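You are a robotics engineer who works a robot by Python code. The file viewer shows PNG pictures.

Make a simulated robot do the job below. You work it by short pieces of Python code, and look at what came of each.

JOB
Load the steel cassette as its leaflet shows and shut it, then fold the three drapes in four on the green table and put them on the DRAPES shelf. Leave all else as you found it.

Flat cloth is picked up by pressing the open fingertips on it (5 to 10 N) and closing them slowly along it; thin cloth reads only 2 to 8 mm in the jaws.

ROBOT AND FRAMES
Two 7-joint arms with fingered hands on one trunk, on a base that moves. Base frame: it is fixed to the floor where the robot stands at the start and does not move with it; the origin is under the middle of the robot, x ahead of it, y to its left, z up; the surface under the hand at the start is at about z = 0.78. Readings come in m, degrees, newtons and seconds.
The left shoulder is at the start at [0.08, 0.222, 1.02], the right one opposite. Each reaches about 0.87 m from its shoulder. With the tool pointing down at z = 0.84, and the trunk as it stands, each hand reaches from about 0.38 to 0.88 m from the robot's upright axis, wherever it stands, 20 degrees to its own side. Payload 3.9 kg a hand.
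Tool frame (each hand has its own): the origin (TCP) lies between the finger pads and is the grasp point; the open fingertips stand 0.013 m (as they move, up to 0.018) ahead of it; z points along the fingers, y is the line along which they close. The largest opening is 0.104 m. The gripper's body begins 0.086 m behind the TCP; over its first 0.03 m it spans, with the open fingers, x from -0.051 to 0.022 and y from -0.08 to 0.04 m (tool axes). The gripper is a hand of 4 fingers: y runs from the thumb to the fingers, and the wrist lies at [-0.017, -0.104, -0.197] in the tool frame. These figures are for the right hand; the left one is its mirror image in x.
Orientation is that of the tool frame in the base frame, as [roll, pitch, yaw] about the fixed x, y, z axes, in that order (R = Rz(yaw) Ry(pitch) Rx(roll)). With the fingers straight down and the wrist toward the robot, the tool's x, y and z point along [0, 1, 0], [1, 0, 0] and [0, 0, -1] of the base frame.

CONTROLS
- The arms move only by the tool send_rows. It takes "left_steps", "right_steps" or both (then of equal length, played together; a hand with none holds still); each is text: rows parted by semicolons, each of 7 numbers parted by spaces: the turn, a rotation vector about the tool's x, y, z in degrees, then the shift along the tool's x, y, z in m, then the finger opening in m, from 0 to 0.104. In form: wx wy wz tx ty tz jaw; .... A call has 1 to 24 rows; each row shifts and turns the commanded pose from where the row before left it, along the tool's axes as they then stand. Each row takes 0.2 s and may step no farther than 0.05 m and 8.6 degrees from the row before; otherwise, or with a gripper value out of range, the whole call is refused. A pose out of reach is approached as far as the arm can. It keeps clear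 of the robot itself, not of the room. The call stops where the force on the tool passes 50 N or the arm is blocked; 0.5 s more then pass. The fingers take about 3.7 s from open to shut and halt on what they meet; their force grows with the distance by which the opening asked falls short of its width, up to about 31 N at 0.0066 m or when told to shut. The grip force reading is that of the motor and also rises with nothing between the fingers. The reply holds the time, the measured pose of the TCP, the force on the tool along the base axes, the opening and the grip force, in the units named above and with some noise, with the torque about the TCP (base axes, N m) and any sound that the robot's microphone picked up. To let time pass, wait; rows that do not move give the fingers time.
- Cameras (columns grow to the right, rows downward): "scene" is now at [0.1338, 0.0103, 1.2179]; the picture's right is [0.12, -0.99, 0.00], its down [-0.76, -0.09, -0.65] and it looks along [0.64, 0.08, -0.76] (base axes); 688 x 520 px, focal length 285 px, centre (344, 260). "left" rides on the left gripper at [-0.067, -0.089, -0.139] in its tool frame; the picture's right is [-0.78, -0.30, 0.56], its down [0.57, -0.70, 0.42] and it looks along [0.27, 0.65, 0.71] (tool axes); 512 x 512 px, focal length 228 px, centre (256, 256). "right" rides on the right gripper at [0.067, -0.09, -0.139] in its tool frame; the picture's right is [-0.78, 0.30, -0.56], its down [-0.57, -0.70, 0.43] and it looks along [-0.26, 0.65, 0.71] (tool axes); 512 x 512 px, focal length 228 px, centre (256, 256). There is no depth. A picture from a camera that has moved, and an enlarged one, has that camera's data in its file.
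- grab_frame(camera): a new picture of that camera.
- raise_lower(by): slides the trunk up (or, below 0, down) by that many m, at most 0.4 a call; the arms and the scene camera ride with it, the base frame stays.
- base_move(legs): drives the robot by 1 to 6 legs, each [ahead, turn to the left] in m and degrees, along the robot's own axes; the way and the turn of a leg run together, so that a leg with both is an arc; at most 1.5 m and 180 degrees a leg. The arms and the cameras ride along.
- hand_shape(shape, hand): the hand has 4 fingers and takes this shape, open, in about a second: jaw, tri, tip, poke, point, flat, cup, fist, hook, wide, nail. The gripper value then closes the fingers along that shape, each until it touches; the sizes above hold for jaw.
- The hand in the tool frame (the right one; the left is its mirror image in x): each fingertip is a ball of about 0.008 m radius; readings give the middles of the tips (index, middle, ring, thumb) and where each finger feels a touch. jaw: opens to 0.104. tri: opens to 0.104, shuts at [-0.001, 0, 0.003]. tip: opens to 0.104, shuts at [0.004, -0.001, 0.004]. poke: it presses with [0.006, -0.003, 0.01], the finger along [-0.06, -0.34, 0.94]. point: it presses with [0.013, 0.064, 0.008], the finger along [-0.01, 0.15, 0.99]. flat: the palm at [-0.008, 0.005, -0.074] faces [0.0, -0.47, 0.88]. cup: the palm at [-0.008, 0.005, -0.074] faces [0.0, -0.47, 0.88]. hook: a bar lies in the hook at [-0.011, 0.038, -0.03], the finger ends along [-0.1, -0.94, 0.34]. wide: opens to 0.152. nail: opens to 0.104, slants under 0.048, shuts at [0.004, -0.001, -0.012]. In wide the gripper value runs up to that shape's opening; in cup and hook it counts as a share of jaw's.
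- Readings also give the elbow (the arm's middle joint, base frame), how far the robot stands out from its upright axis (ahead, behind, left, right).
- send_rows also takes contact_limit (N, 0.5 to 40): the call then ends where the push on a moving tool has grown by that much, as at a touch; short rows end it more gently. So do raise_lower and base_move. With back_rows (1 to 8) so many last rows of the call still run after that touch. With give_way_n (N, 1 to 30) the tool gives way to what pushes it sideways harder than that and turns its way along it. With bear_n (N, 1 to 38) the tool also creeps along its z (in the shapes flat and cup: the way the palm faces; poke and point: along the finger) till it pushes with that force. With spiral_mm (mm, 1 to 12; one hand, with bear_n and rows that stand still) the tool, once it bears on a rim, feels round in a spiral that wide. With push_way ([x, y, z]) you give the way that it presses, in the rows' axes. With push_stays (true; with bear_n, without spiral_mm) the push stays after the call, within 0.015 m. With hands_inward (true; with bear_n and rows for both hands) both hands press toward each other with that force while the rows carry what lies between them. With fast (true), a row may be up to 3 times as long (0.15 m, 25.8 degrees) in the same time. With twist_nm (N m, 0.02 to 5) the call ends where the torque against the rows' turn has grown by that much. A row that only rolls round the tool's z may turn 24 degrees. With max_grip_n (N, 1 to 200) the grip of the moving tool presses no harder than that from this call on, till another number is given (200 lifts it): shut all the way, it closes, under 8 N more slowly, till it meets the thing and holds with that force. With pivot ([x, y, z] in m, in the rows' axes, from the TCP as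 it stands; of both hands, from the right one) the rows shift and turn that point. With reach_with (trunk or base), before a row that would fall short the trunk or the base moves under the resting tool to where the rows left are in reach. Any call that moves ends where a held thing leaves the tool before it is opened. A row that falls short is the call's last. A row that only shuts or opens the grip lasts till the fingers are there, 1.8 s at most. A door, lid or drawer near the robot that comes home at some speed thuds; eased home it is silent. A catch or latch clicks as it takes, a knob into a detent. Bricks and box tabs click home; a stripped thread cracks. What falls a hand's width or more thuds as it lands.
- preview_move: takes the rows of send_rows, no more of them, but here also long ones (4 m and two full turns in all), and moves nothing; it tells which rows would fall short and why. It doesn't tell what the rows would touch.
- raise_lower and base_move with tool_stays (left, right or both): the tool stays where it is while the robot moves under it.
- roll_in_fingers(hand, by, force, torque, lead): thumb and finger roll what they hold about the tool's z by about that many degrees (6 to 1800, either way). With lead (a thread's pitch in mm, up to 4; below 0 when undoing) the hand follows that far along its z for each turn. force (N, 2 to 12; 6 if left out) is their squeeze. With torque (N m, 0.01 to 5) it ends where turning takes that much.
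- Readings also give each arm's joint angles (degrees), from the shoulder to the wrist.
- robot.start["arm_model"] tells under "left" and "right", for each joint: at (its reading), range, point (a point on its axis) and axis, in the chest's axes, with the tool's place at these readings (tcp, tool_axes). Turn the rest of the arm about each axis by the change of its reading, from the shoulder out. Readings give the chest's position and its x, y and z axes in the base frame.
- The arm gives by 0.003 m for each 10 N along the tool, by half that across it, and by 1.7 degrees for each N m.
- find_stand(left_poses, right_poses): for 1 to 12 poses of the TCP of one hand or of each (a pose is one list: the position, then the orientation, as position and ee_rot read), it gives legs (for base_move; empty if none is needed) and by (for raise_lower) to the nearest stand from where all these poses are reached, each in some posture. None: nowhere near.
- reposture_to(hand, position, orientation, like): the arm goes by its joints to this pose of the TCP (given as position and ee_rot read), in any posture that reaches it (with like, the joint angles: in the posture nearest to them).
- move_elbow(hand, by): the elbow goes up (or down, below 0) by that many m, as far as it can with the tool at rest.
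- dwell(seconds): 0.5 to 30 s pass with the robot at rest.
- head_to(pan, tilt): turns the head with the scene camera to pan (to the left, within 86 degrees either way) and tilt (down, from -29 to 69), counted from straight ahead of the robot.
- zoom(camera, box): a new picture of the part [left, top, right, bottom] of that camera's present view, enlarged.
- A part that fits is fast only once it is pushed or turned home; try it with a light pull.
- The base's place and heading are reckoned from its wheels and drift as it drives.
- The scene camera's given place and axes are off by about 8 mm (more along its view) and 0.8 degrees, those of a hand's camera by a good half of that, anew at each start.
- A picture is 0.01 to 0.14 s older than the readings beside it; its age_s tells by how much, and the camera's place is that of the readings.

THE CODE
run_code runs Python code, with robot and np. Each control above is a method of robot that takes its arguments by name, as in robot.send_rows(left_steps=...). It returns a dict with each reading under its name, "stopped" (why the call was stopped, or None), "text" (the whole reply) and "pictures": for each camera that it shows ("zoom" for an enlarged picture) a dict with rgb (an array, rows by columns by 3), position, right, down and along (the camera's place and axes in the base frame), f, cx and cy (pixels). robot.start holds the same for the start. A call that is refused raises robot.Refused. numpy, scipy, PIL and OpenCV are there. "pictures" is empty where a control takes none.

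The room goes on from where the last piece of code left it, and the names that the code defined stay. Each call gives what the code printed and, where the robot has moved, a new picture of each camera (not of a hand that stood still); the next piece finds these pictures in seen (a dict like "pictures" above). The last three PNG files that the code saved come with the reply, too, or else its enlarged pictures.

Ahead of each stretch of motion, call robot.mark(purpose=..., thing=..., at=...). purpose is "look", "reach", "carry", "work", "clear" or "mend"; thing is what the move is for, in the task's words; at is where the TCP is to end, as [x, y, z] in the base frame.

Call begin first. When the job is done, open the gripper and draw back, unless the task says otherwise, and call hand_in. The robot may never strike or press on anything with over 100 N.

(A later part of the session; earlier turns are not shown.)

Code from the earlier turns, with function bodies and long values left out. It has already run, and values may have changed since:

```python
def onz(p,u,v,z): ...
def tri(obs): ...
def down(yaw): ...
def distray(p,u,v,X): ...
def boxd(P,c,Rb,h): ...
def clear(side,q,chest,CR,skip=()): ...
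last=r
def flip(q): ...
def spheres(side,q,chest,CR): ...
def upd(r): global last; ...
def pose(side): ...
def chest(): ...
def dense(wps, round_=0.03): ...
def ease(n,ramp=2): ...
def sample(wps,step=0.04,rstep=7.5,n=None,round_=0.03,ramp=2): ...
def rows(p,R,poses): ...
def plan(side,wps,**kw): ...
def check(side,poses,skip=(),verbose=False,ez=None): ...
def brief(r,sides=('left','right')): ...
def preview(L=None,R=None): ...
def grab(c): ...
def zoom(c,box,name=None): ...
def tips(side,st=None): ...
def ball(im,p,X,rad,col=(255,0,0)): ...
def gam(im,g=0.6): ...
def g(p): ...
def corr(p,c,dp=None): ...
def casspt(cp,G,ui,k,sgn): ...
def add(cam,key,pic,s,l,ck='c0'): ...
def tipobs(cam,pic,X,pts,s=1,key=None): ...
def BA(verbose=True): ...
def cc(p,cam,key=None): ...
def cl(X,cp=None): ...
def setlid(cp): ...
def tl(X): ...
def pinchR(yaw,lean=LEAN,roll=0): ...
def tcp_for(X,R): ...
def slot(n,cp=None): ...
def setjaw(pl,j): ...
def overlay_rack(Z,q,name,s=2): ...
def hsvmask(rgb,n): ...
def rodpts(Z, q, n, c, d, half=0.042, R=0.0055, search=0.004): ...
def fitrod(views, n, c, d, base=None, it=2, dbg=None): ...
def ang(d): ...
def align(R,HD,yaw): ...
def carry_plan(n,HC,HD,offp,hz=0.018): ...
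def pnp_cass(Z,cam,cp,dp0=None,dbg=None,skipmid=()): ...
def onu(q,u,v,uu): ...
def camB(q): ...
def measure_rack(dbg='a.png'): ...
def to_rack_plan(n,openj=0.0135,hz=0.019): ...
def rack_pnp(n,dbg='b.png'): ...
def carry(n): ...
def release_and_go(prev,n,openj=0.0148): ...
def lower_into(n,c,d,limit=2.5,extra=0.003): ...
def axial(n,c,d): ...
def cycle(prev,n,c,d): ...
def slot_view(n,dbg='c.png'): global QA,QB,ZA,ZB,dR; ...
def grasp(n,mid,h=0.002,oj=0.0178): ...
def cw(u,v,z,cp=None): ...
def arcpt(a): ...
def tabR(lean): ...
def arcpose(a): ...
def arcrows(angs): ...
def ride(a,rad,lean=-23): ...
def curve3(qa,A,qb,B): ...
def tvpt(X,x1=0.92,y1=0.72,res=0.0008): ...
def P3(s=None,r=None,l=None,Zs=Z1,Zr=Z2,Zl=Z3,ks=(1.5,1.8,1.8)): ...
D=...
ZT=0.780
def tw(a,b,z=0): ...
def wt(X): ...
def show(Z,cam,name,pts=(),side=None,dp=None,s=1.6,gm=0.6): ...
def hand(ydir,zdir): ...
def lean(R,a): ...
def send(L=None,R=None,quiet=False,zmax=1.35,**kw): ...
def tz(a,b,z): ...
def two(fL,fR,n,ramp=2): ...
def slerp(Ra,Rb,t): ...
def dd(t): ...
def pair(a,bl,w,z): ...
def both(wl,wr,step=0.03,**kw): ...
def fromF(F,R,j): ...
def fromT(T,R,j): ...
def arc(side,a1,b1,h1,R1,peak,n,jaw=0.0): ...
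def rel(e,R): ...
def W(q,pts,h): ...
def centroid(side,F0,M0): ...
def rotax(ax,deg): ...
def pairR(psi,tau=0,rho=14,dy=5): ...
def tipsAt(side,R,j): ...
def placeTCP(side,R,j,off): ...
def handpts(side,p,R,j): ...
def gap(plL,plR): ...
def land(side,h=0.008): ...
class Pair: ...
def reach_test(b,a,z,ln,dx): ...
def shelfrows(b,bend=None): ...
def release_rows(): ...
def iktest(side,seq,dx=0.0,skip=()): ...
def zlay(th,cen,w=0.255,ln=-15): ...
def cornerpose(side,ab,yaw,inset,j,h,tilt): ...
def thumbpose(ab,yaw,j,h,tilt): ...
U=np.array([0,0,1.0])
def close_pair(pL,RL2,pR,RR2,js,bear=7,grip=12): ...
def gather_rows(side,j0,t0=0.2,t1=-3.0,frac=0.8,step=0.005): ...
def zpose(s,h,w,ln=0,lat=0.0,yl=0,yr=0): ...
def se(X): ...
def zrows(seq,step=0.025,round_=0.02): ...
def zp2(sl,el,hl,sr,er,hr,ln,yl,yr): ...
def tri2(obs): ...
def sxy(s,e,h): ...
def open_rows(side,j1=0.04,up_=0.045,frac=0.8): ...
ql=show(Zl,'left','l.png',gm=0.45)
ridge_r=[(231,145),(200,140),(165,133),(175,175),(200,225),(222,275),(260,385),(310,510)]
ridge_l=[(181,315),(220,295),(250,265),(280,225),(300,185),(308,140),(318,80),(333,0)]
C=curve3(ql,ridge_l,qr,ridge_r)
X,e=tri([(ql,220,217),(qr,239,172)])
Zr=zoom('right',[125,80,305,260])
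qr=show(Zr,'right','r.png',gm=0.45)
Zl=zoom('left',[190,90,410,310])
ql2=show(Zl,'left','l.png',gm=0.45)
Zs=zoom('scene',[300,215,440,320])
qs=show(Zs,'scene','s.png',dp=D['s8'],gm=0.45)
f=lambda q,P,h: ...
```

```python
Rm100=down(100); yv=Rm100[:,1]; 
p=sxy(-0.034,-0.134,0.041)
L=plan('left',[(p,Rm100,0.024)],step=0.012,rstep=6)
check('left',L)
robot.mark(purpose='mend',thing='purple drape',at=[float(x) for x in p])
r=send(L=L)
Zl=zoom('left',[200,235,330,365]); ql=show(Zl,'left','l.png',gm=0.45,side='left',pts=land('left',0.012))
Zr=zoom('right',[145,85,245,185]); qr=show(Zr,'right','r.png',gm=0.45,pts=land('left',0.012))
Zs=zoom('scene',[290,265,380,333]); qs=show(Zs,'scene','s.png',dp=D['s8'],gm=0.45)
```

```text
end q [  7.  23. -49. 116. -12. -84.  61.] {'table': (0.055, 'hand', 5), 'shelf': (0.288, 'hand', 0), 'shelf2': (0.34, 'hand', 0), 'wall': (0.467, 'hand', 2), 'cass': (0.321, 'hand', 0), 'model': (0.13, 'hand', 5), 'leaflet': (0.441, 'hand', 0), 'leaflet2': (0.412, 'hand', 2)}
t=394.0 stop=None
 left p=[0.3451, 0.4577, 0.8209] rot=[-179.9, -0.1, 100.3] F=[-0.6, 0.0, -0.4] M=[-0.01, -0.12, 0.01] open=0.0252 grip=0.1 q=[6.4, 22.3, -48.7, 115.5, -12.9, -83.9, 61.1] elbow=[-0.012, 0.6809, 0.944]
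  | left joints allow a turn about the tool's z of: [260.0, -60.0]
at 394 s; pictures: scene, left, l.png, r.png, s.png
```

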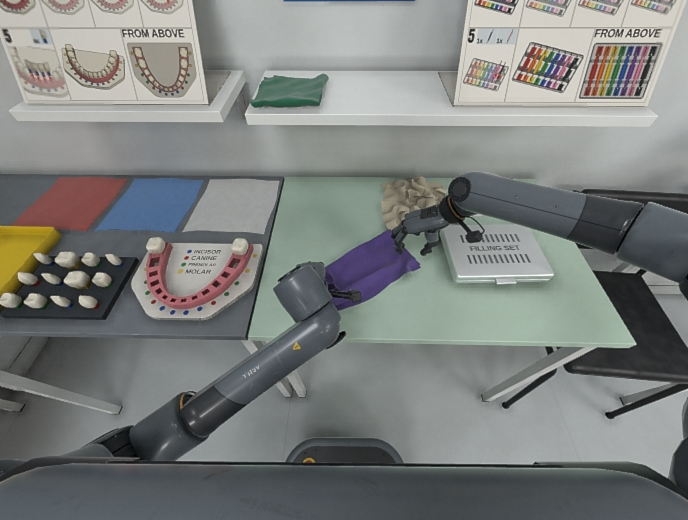

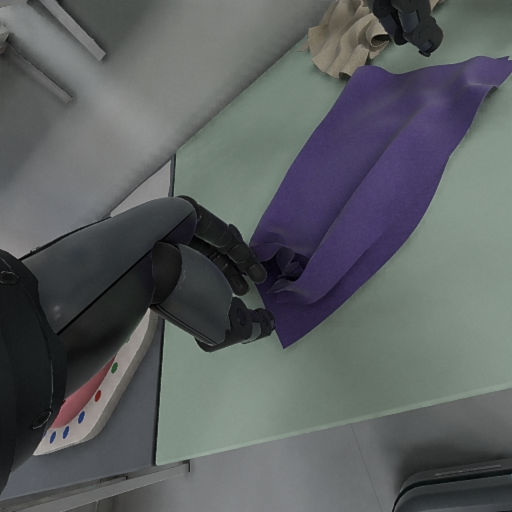

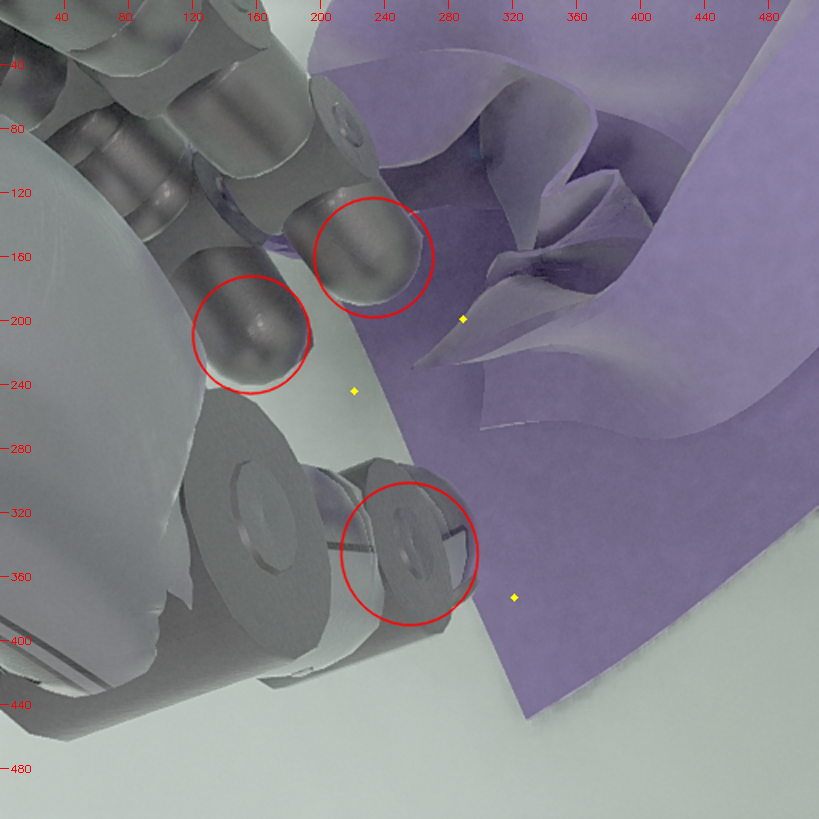

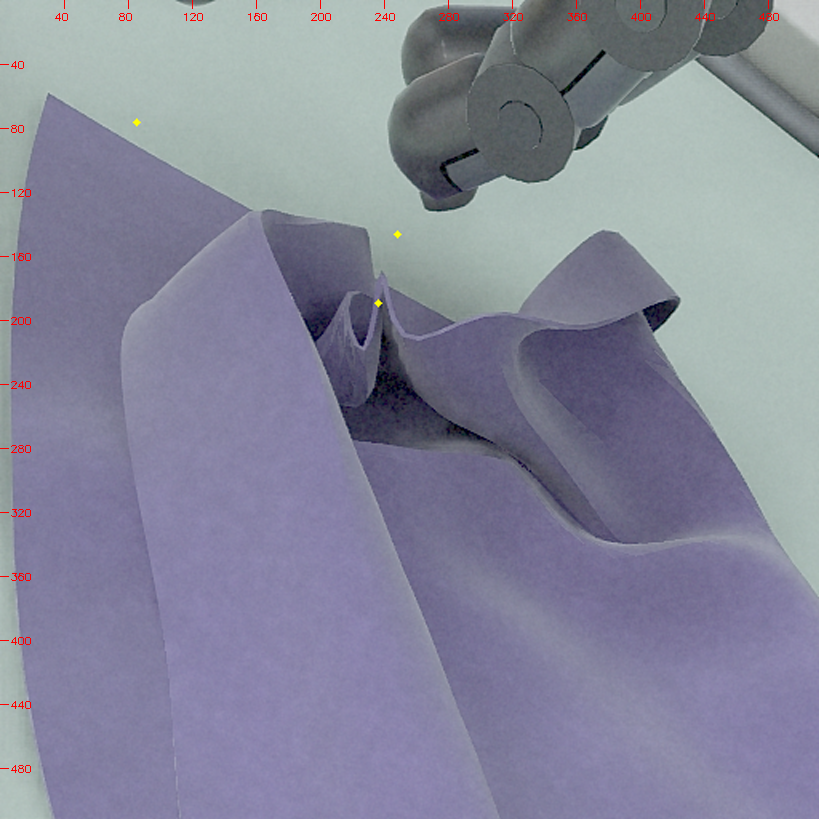

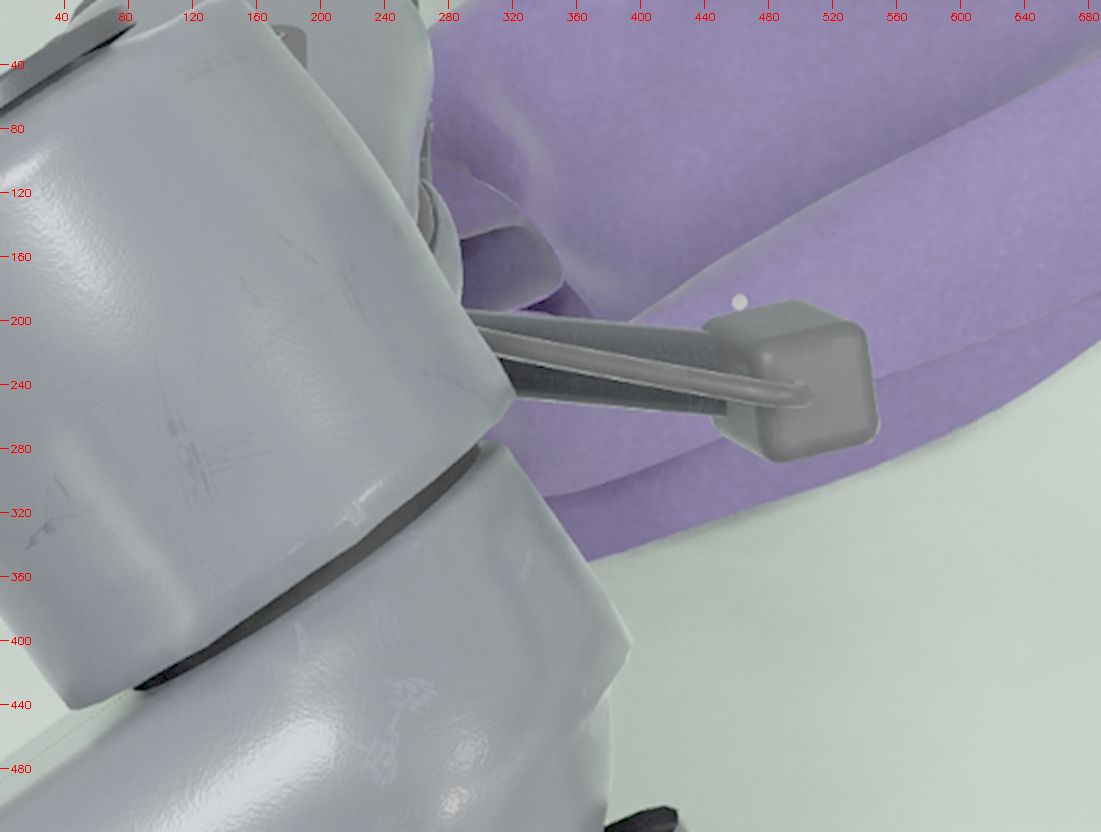

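```python
def old(u,v):
    x=220+u*110/512; y=245+v*110/512
    return (ql2,(x-190)*512/220,(y-90)*512/220)
for nm,o,n_,rr in [('corner',(236,341),(300,268),None),('flaptip',(181,315),(257,230),(230,143)),('peak2',(220,217),(330,156),(238,170)),('small',(268,143),(385,106),(220,182)),('lower',(333,508),(329,449),(30,58)),('val',(207,243),(304,175),None),('k',(168,158),(300,77),None)]:
    X,e=tri([old(*o),(ql,*n_)]); s=f'{nm} {se(X)} {e}'
    if rr: X,e=tri([old(*o),(ql,*n_),(qr,*rr)]); s+=f'   3v {se(X)} {e}'
    print(s)
print([se(t).tolist() for t in tips('left')])
```

```text
corner [-0.029 -0.129  0.005] [0.0003, 0.0003]
flaptip [-0.02  -0.128  0.015] [0.0002, 0.0002]   3v [-0.021 -0.128  0.017] [0.0002, 0.0003, 0.0001]
peak2 [-0.02  -0.104  0.009] [0.0011, 0.0011]   3v [-0.03  -0.106  0.024] [0.0013, 0.0023, 0.0014]
small [-0.034 -0.089  0.021] [0.0002, 0.0002]   3v [-0.04  -0.091  0.031] [0.0008, 0.001, 0.0006]
lower [-0.059 -0.156  0.003] [0.0002, 0.0002]   3v [-0.06  -0.155  0.005] [0.0008, 0.0005, 0.0012]
val [-0.021 -0.111  0.014] [0.0005, 0.0005]
k [ 0.002 -0.091  0.008] [0.0003, 0.0003]
[[-0.021, -0.118, 0.036], [-0.012, -0.136, 0.038], [-0.028, -0.164, 0.094], [-0.053, -0.143, 0.038]]
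at 394 s; pictures: none, as the robot has not moved
```

```python
p,R=pose('left'); yv=R[:,1]*np.array([1,1,0])
p1=p+yv*0.003; p1[2]=ZT+0.0165
pm=p1.copy(); pm[2]=ZT+0.034
FL0=np.array(last['left_force']); ML0=np.array(last['left_moment'])
L=plan('left',[(pm,R,0.024),(p1,R,0.024)],step=0.007,round_=0.004)
robot.mark(purpose='mend',thing='purple drape',at=[float(x) for x in p1])
r=send(L=L,contact_limit=2.5)
Zl=zoom('left',[200,235,330,365]); ql=show(Zl,'left','l.png',gm=0.45,side='left')
Zr=zoom('right',[145,85,245,185]); qr=show(Zr,'right','r.png',gm=0.45)
```

```text
t=395.7 stop=None
 left p=[0.348, 0.4576, 0.7962] rot=[-179.9, -0.1, 100.2] F=[-0.6, 0.0, -0.5] M=[-0.01, -0.13, 0.02] open=0.0243 grip=0.0 q=[6.2, 22.8, -49.8, 111.8, -13.4, -80.0, 63.0] elbow=[-0.0139, 0.6841, 0.944]
  | left joints allow a turn about the tool's z of: [260.0, -60.0]
at 396 s; pictures: scene, left, l.png, r.png
```

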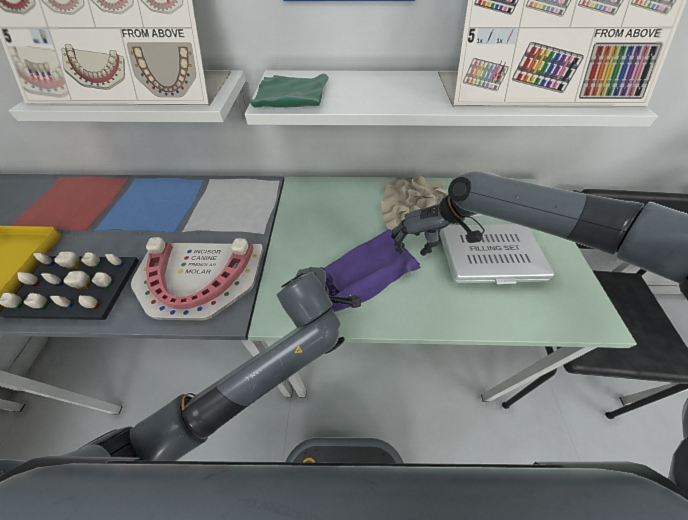

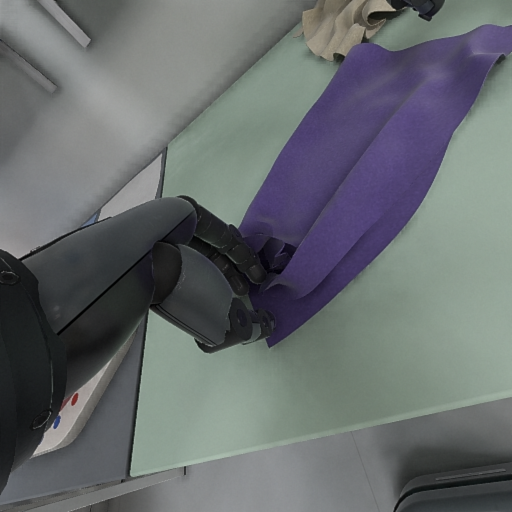

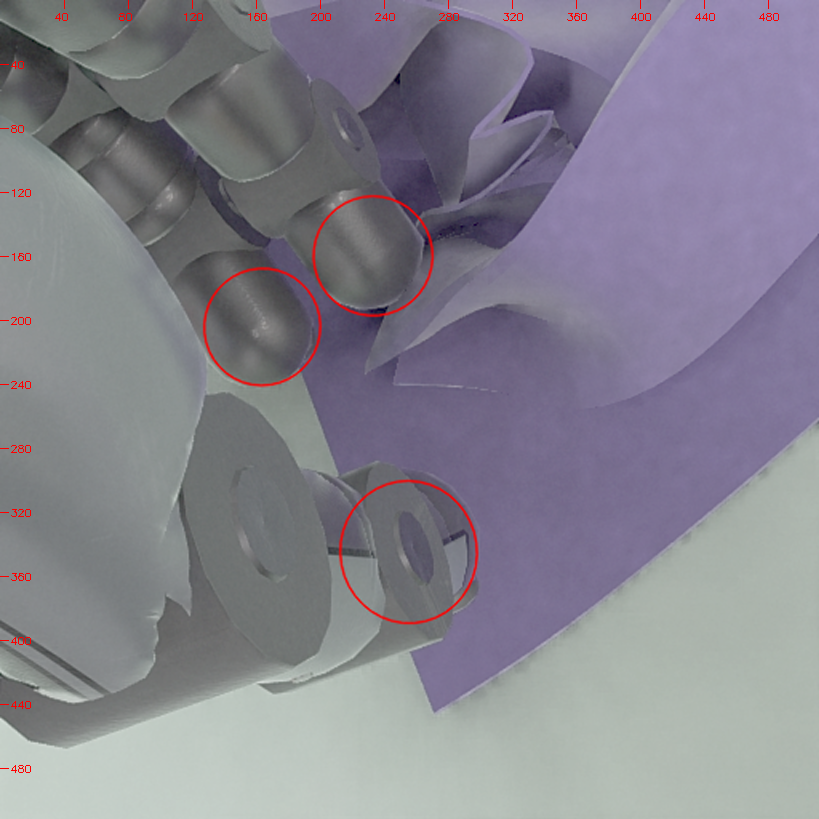

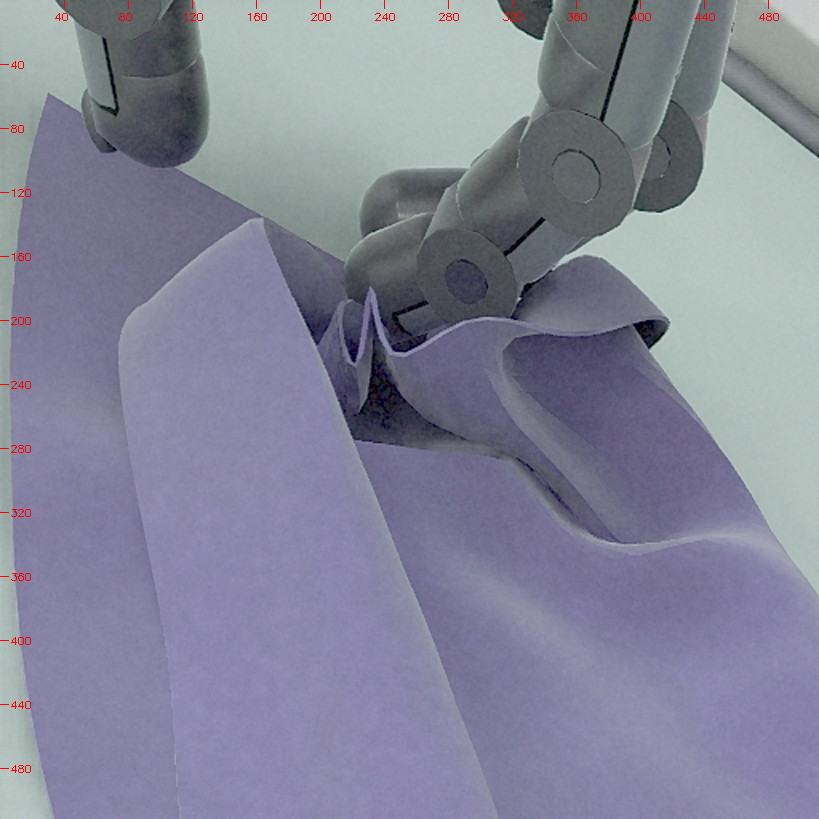

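```python
p,R=pose('left'); yv=R[:,1]*np.array([1,1,0]); lat=-R[:,0]*np.array([1,1,0])
L=[(p+yv*a+lat*b-U*0.0005,R,j) for a,b,j in ((0.001,0.002,0.019),(0.003,0.004,0.014),(0.004,0.005,0.0),(0.004,0.005,0.0),(0.004,0.005,0.0))]
r=send(L=L,max_grip_n=12)
Zl=zoom('left',[200,235,330,365]); ql=show(Zl,'left','l.png',gm=0.45,side='left')
Zr=zoom('right',[145,85,245,185]); qr=show(Zr,'right','r.png',gm=0.45)
```

```text
t=397.2 stop=None
 left p=[0.3528, 0.4539, 0.7956] rot=[-179.9, -0.1, 100.2] F=[-0.6, 0.3, -0.4] M=[-0.03, -0.14, -0.01] open=0.0 grip=0.1 q=[7.1, 22.0, -49.9, 110.6, -13.2, -80.0, 63.1] elbow=[-0.0091, 0.6799, 0.9441]
  | left_mean force: [-0.68, 0.27, -0.51]
  | right_mean force: [0.14, -0.04, 0.13]
  | left joints allow a turn about the tool's z of: [260.0, -60.0]
at 398 s; pictures: scene, left, l.png, r.png
```

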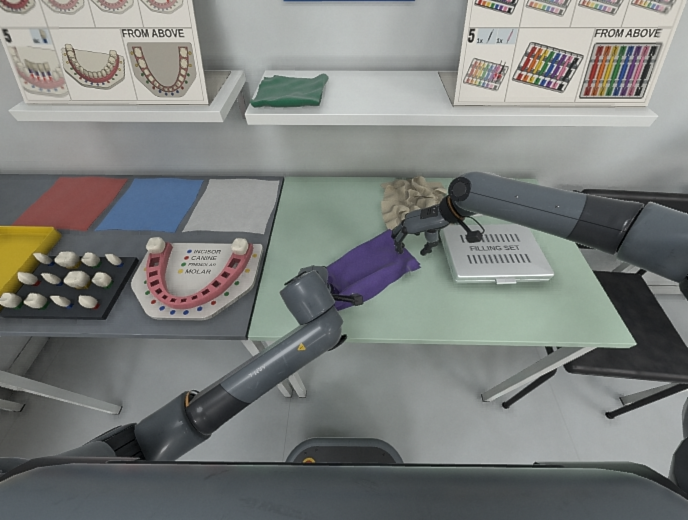

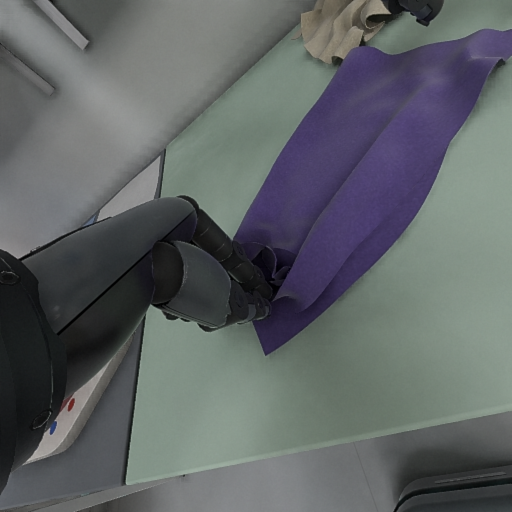

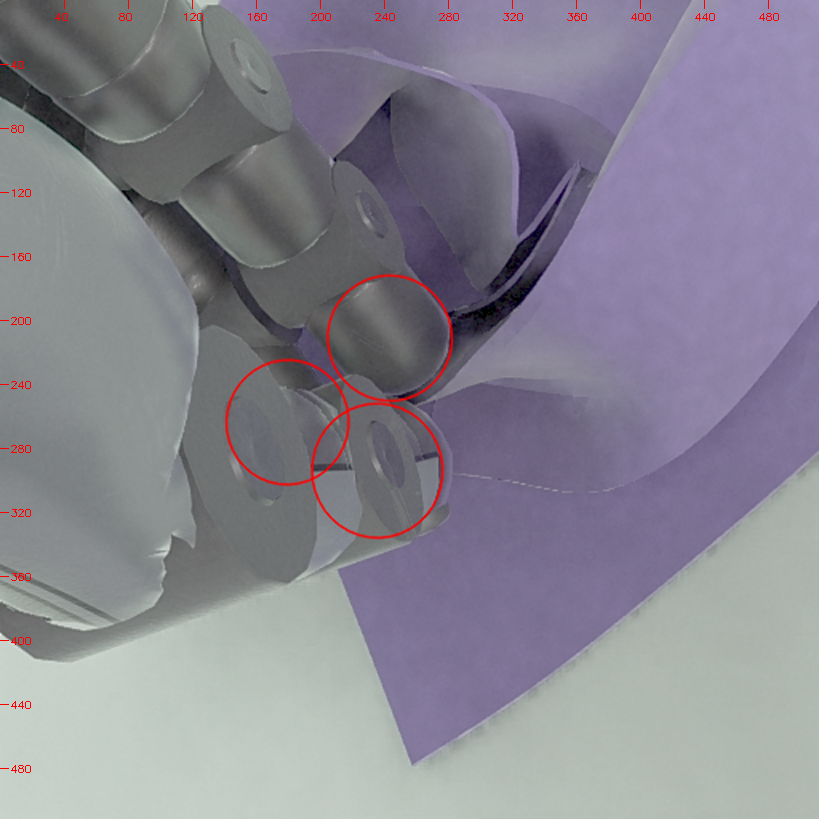

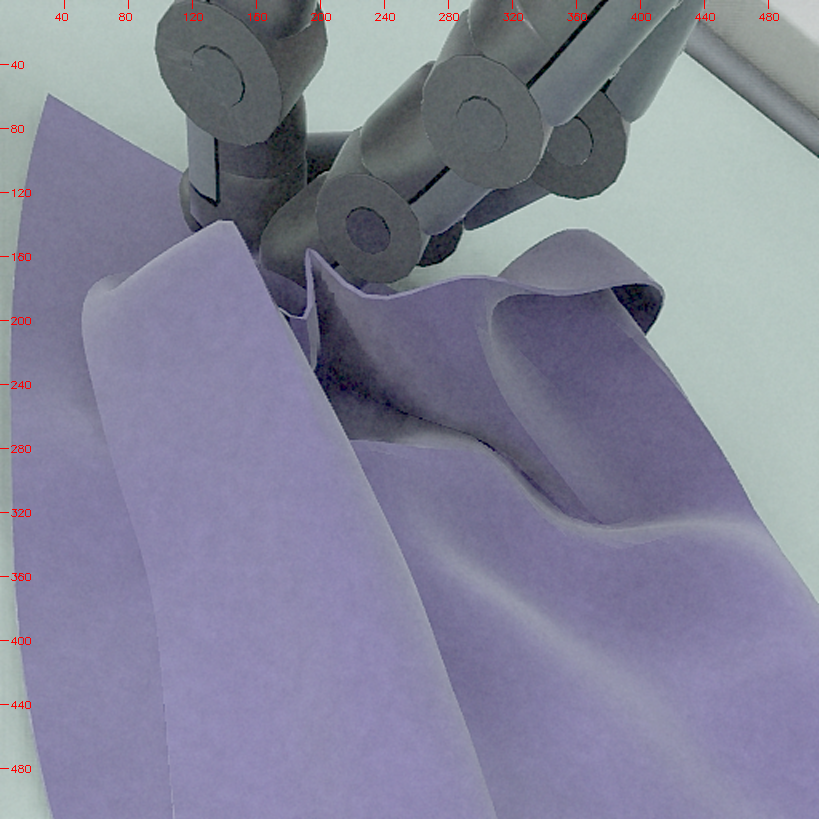

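```python
p,R=pose('left'); print(se(p))
L=plan('left',[(p,R,0.0),(sxy(-0.040,-0.135,0.034),R,0.0)],step=0.006)
L=[(p,R,0.0)]*2+L
r=send(L=L,max_grip_n=12)
Zl=zoom('left',[200,235,330,365]); ql=show(Zl,'left','l.png',gm=0.45,side='left')
Zr=zoom('right',[145,85,245,185]); qr=show(Zr,'right','r.png',gm=0.45)
```

```text
[-0.03  -0.127  0.016]
t=399.7 stop=None
 left p=[0.3399, 0.4553, 0.8142] rot=[-179.9, -0.2, 100.2] F=[-0.6, 0.1, -0.5] M=[-0.02, -0.12, -0.01] open=0.0 grip=3.0 q=[5.8, 22.6, -49.7, 115.3, -13.6, -83.2, 62.0] elbow=[-0.0161, 0.6828, 0.9431]
  | left joints allow a turn about the tool's z of: [270.0, -60.0]
at 401 s; pictures: scene, left, l.png, r.png
```

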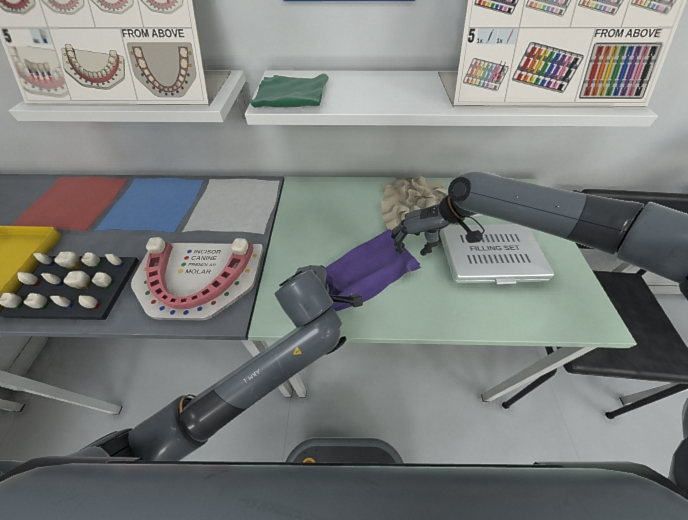

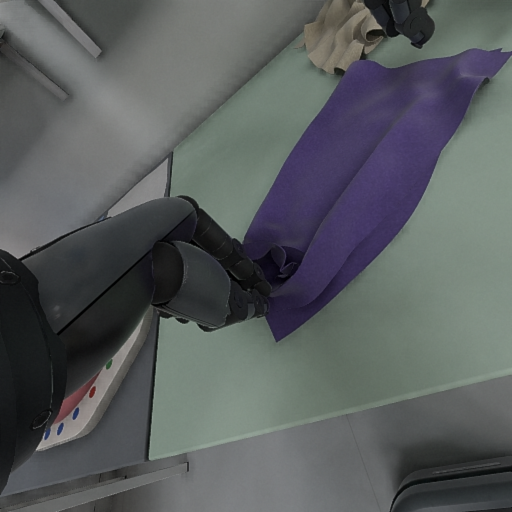

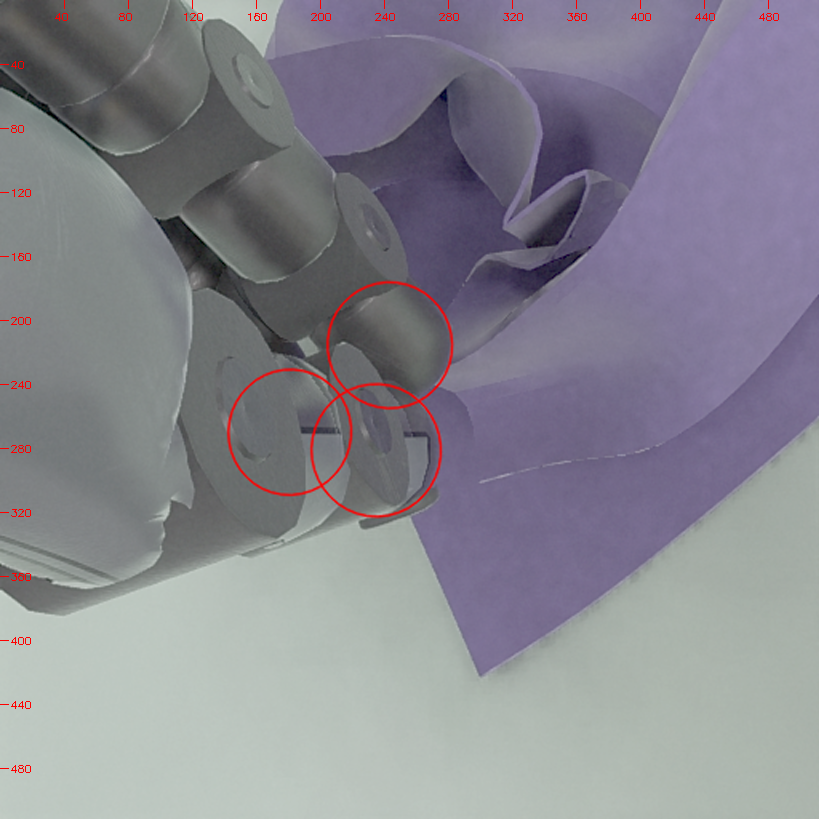

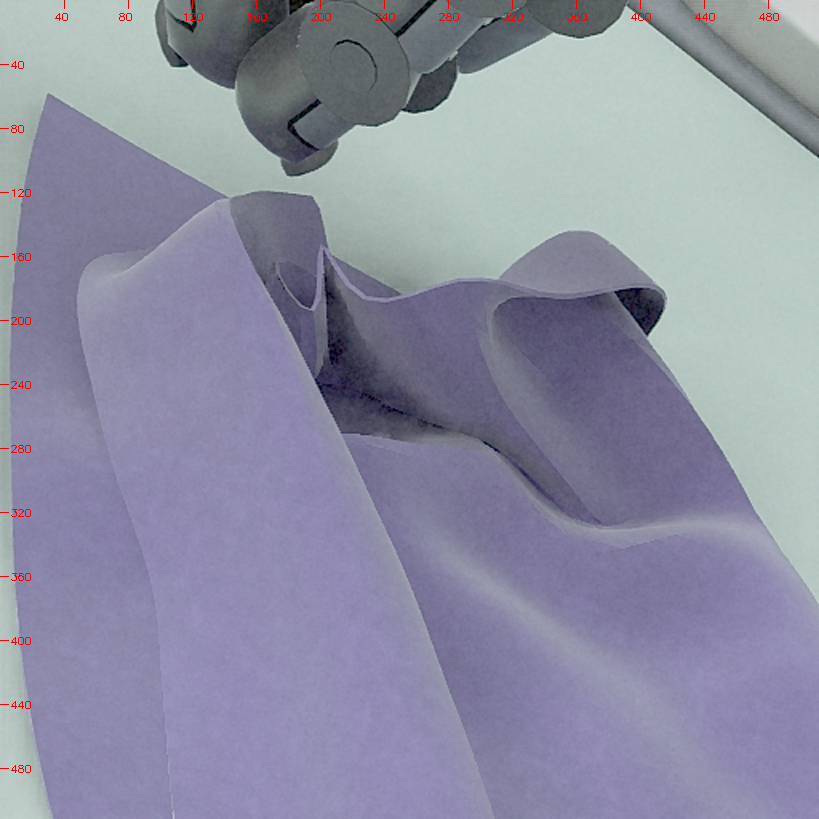

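```python
print('corner now',se(onz(ql,299,301,ZT+0.005)),'lower',se(onz(ql,301,422,ZT+0.003)))
p,R=pose('left')
L=plan('left',[(sxy(-0.032,-0.125,0.052),R,0.0),(sxy(0.004,-0.062,0.048),R,0.0),(sxy(0.004,-0.064,0.018),R,0.0)],step=0.02,round_=0.015)
check('left',L); print(gap(L,[(*pose('right'),0.04)]*len(L)).min())
robot.mark(purpose='mend',thing='purple drape',at=[float(x) for x in sxy(-0.018,-0.118,0.0175)])
r=send(L=L,quiet=True)
L=plan('left',[(sxy(-0.018,-0.118,0.0175),R,0.0)],step=0.008)
r=send(L=L,contact_limit=4)
Zl=zoom('left',[180,200,380,400]); ql=show(Zl,'left','l.png',gm=0.45,side='left')
Zr=zoom('right',[135,75,265,205]); qr=show(Zr,'right','r.png',gm=0.45)
```

```text
corner now [-0.044 -0.136  0.005] lower [-0.06  -0.155  0.003]
end q [ 18.  15. -48.  97.  -9. -79.  63.] {'table': (0.032, 'hand', 7), 'shelf': (0.244, 'hand', 5), 'shelf2': (0.313, 'hand', 4), 'wall': (0.397, 'hand', 5), 'cass': (0.255, 'cam', 7), 'model': (0.132, 'fore', 7), 'leaflet': (0.394, 'hand', 5), 'leaflet2': (0.389, 'hand', 4)}
0.111
t=405.7 stop=None
 left p=[0.3679, 0.4537, 0.7974] rot=[-180.0, -0.1, 100.2] F=[-0.6, 0.1, -0.6] M=[-0.02, -0.14, 0.0] open=0.0 grip=11.7 q=[9.3, 21.3, -49.0, 108.5, -11.7, -79.7, 62.6] elbow=[0.0029, 0.676, 0.945]
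  | left joints allow a turn about the tool's z of: [260.0, -60.0]
at 406 s; pictures: scene, left, l.png, r.png
```

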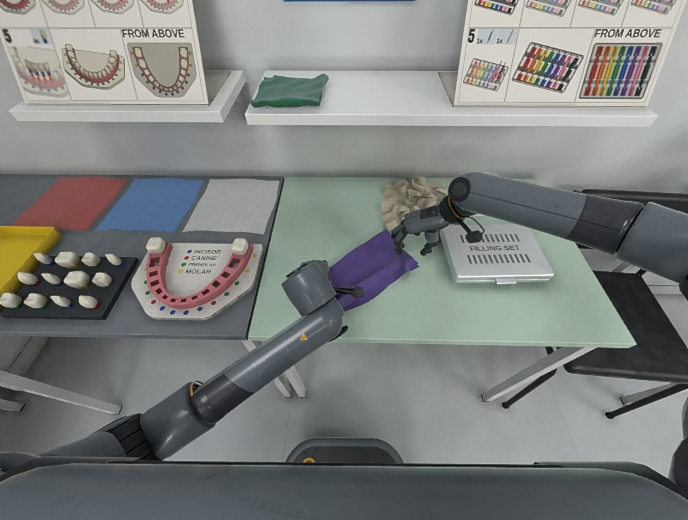

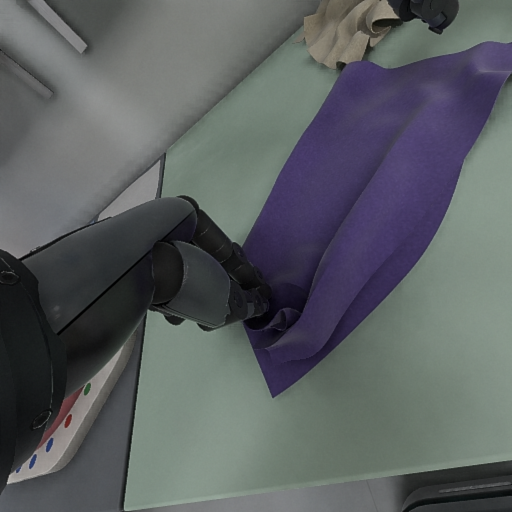

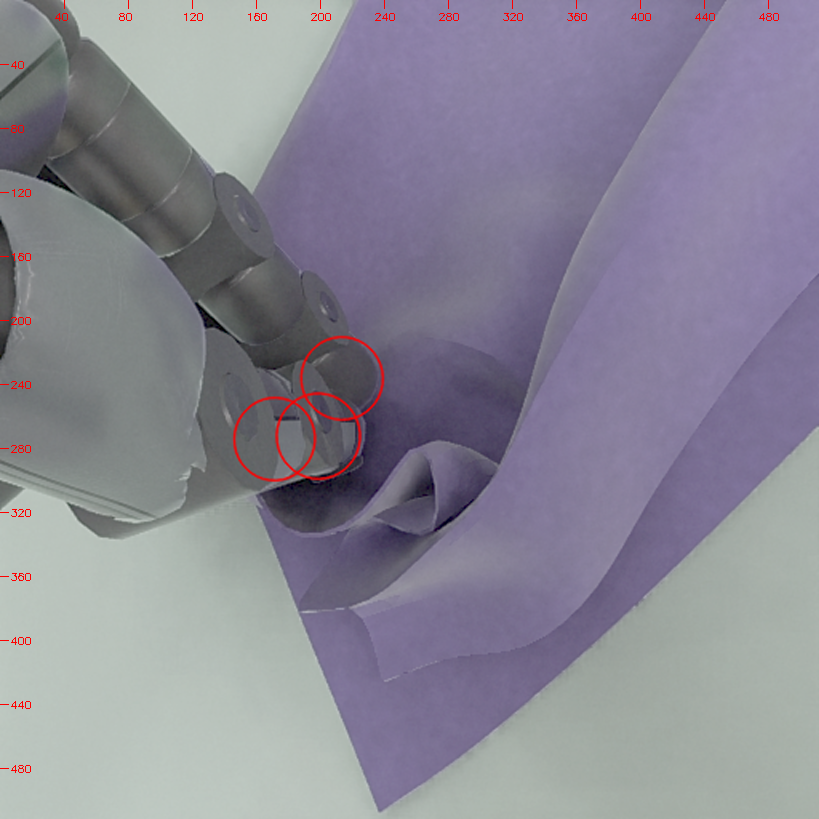

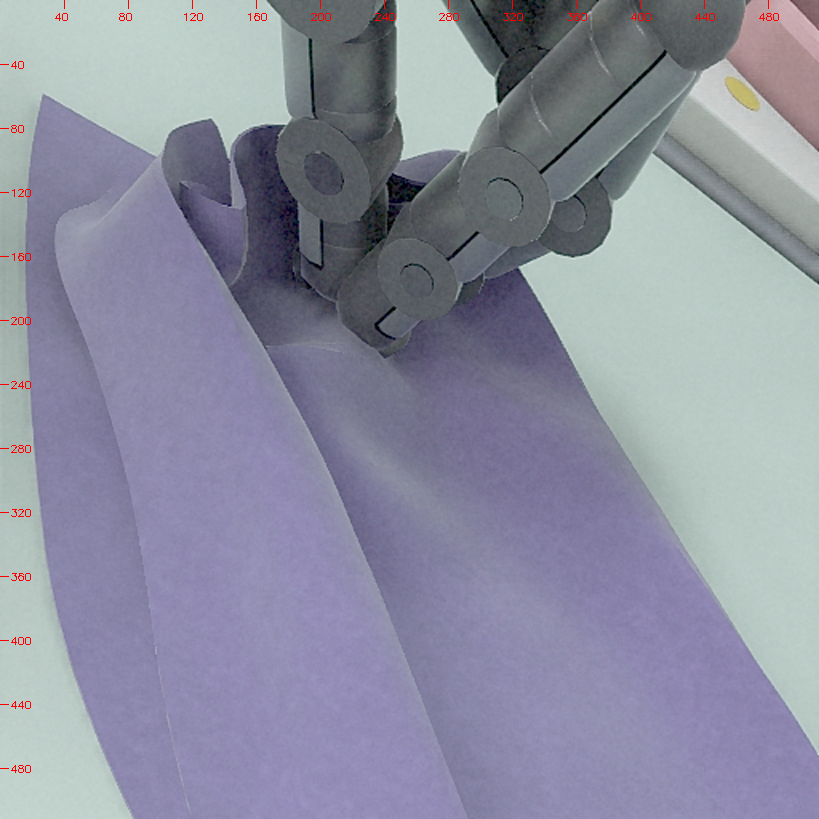

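```python
print('upper corner',se(onz(ql,240,425,ZT+0.005)),'lower',se(onz(ql,237,507,ZT+0.003)))
Zs=zoom('scene',[300,215,440,320]); qs=show(Zs,'scene','s.png',dp=D['s8'],gm=0.45)
Zr=grab('right'); qr=show(Zr,'right','r.png',gm=0.5)
```

```text
upper corner [-0.057 -0.146  0.005] lower [-0.068 -0.162  0.003]
at 406 s; pictures: s.png, r.png
```

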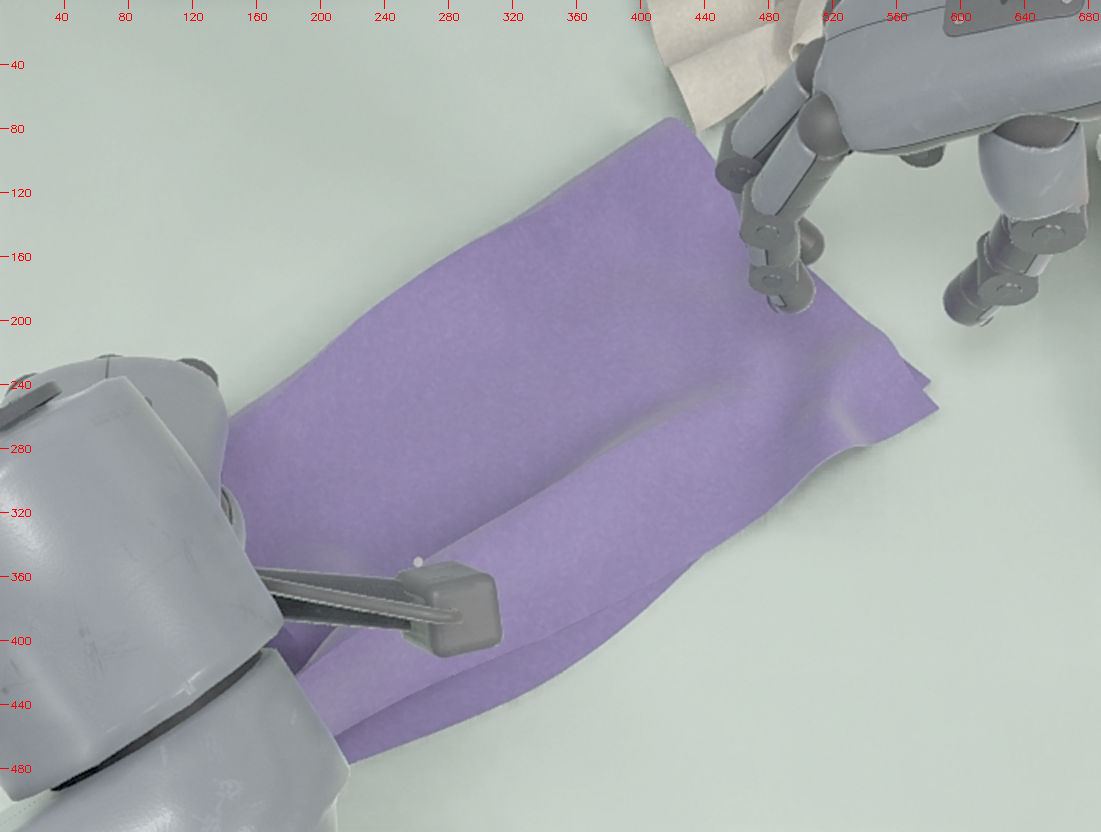

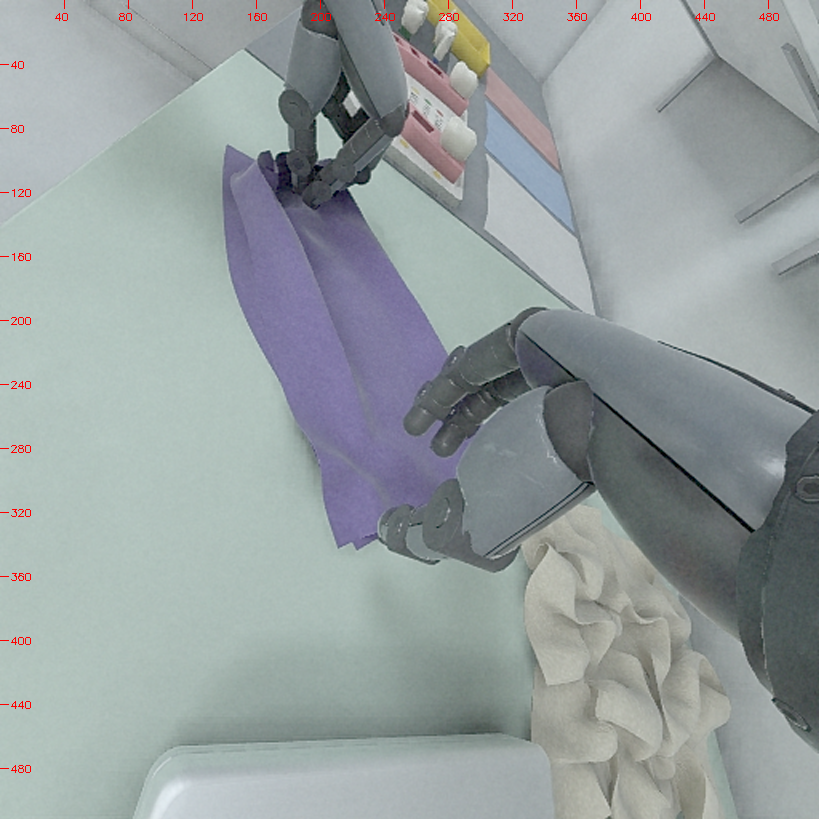

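```python
p,R=pose('right')
R_=plan('right',[(sxy(0.018,0.055,0.05),R,0.039),(sxy(0.018,0.055,0.027),R,0.039)],step=0.02,round_=0.015)
check('right',R_); print(gap([(*pose('left'),0.0)]*len(R_),R_).min())
robot.mark(purpose='mend',thing='purple drape',at=[float(x) for x in sxy(0.018,0.055,0.018)])
r=send(R=R_,quiet=True)
FR0=np.array(last['right_force']); MR0=np.array(last['right_moment'])
R_=plan('right',[(sxy(0.018,0.055,0.012),R,0.039)],step=0.003)
r=send(R=R_,contact_limit=3)
print(centroid('right',FR0,MR0))
```

```text
end q [ 63.  43. -78.  79. 102. -40. -41.] {'table': (0.041, 'hand', 8), 'shelf': (0.117, 'wrist', 5), 'shelf2': (0.344, 'hand', 6), 'wall': (0.322, 'hand', 6), 'cass': (0.121, 'hand', 0), 'model': (0.258, 'hand', 7), 'leaflet': (0.165, 'wrist', 3), 'leaflet2': (0.425, 'hand', 6)}
0.08
t=409.5 stop=stopped in row 6 (right hand): the force on the tool changed by as much as was asked; the commanded pose now lies on the row's line, as far along as the tool got
 right p=[0.4984, 0.3359, 0.7991] rot=[180.0, 0.2, 169.4] F=[0.2, 0.1, 1.2] M=[0.02, 0.03, 0.01] open=0.0385 grip=0.0 q=[62.7, 42.0, -78.5, 77.2, 102.8, -39.9, -42.7] elbow=[0.236, 0.0379, 1.139]
  | right joints allow a turn about the tool's z of: [10.0, -40.0]
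  | stopped in row 6 (right hand): the force on the tool changed by as much as was asked; the commanded pose now lies on the row's line, as far along as the tool got
(array([-0.0025,  0.0412]), array([-0.1,  0.1,  1. ]))
at 410 s; pictures: scene, right
```

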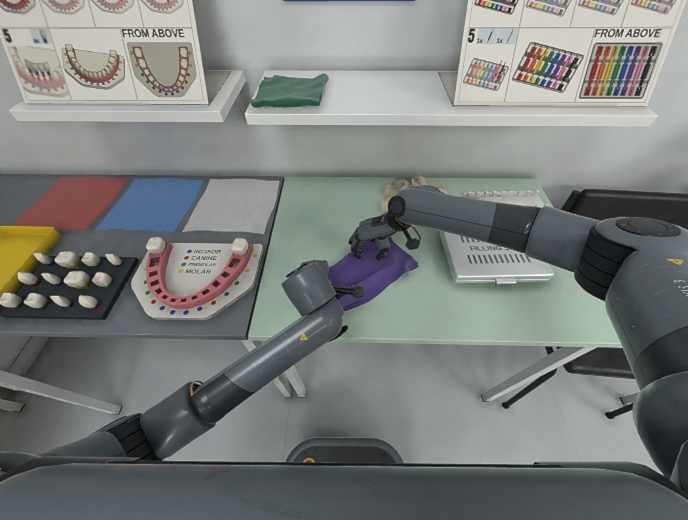

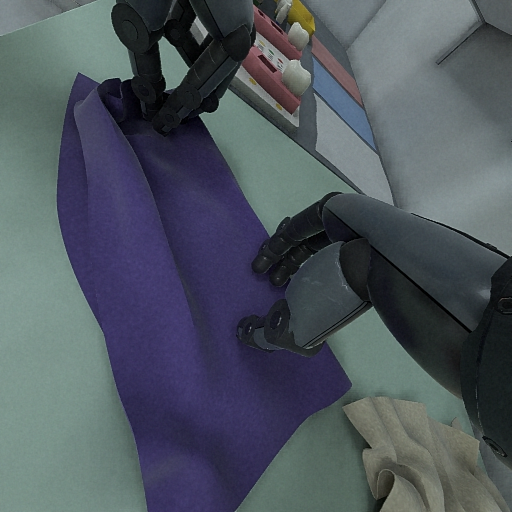

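```python
p,R=pose('right'); pl,Rl=pose('left')
L=plan('left',[(sxy(-0.034,-0.150,0.0175),Rl,0.0)],step=0.008)
L=[(pl,Rl,0.0)]+L
R_=[(p-U*0.0012,R,0.039)]*len(L)
robot.mark(purpose='mend',thing='purple drape',at=[float(x) for x in L[-1][0]])
r=send(L=L,R=R_)
Zl=zoom('left',[160,180,360,380]); ql=show(Zl,'left','l.png',gm=0.45,side='left')
Zr=zoom('right',[50,30,230,210]); qr=show(Zr,'right','r.png',gm=0.45)
```

```text
t=411.7 stop=None
 left p=[0.3366, 0.4709, 0.7977] rot=[-180.0, -0.1, 100.2] F=[-0.7, 0.1, -0.5] M=[-0.01, -0.16, 0.01] open=0.0 grip=12.3 q=[3.7, 25.0, -49.0, 114.8, -13.5, -79.7, 62.4] elbow=[-0.0271, 0.694, 0.9459]
 right p=[0.4984, 0.3355, 0.7989] rot=[179.9, 0.3, 169.4] F=[0.2, 0.0, 2.8] M=[0.08, 0.04, 0.02] open=0.0392 grip=0.0 q=[62.6, 42.1, -78.4, 77.1, 102.8, -39.8, -42.9] elbow=[0.236, 0.037, 1.1379]
  | left joints allow a turn about the tool's z of: [270.0, -70.0]
  | right joints allow a turn about the tool's z of: [10.0, -40.0]
at 412 s; pictures: scene, left, l.png, r.png
```

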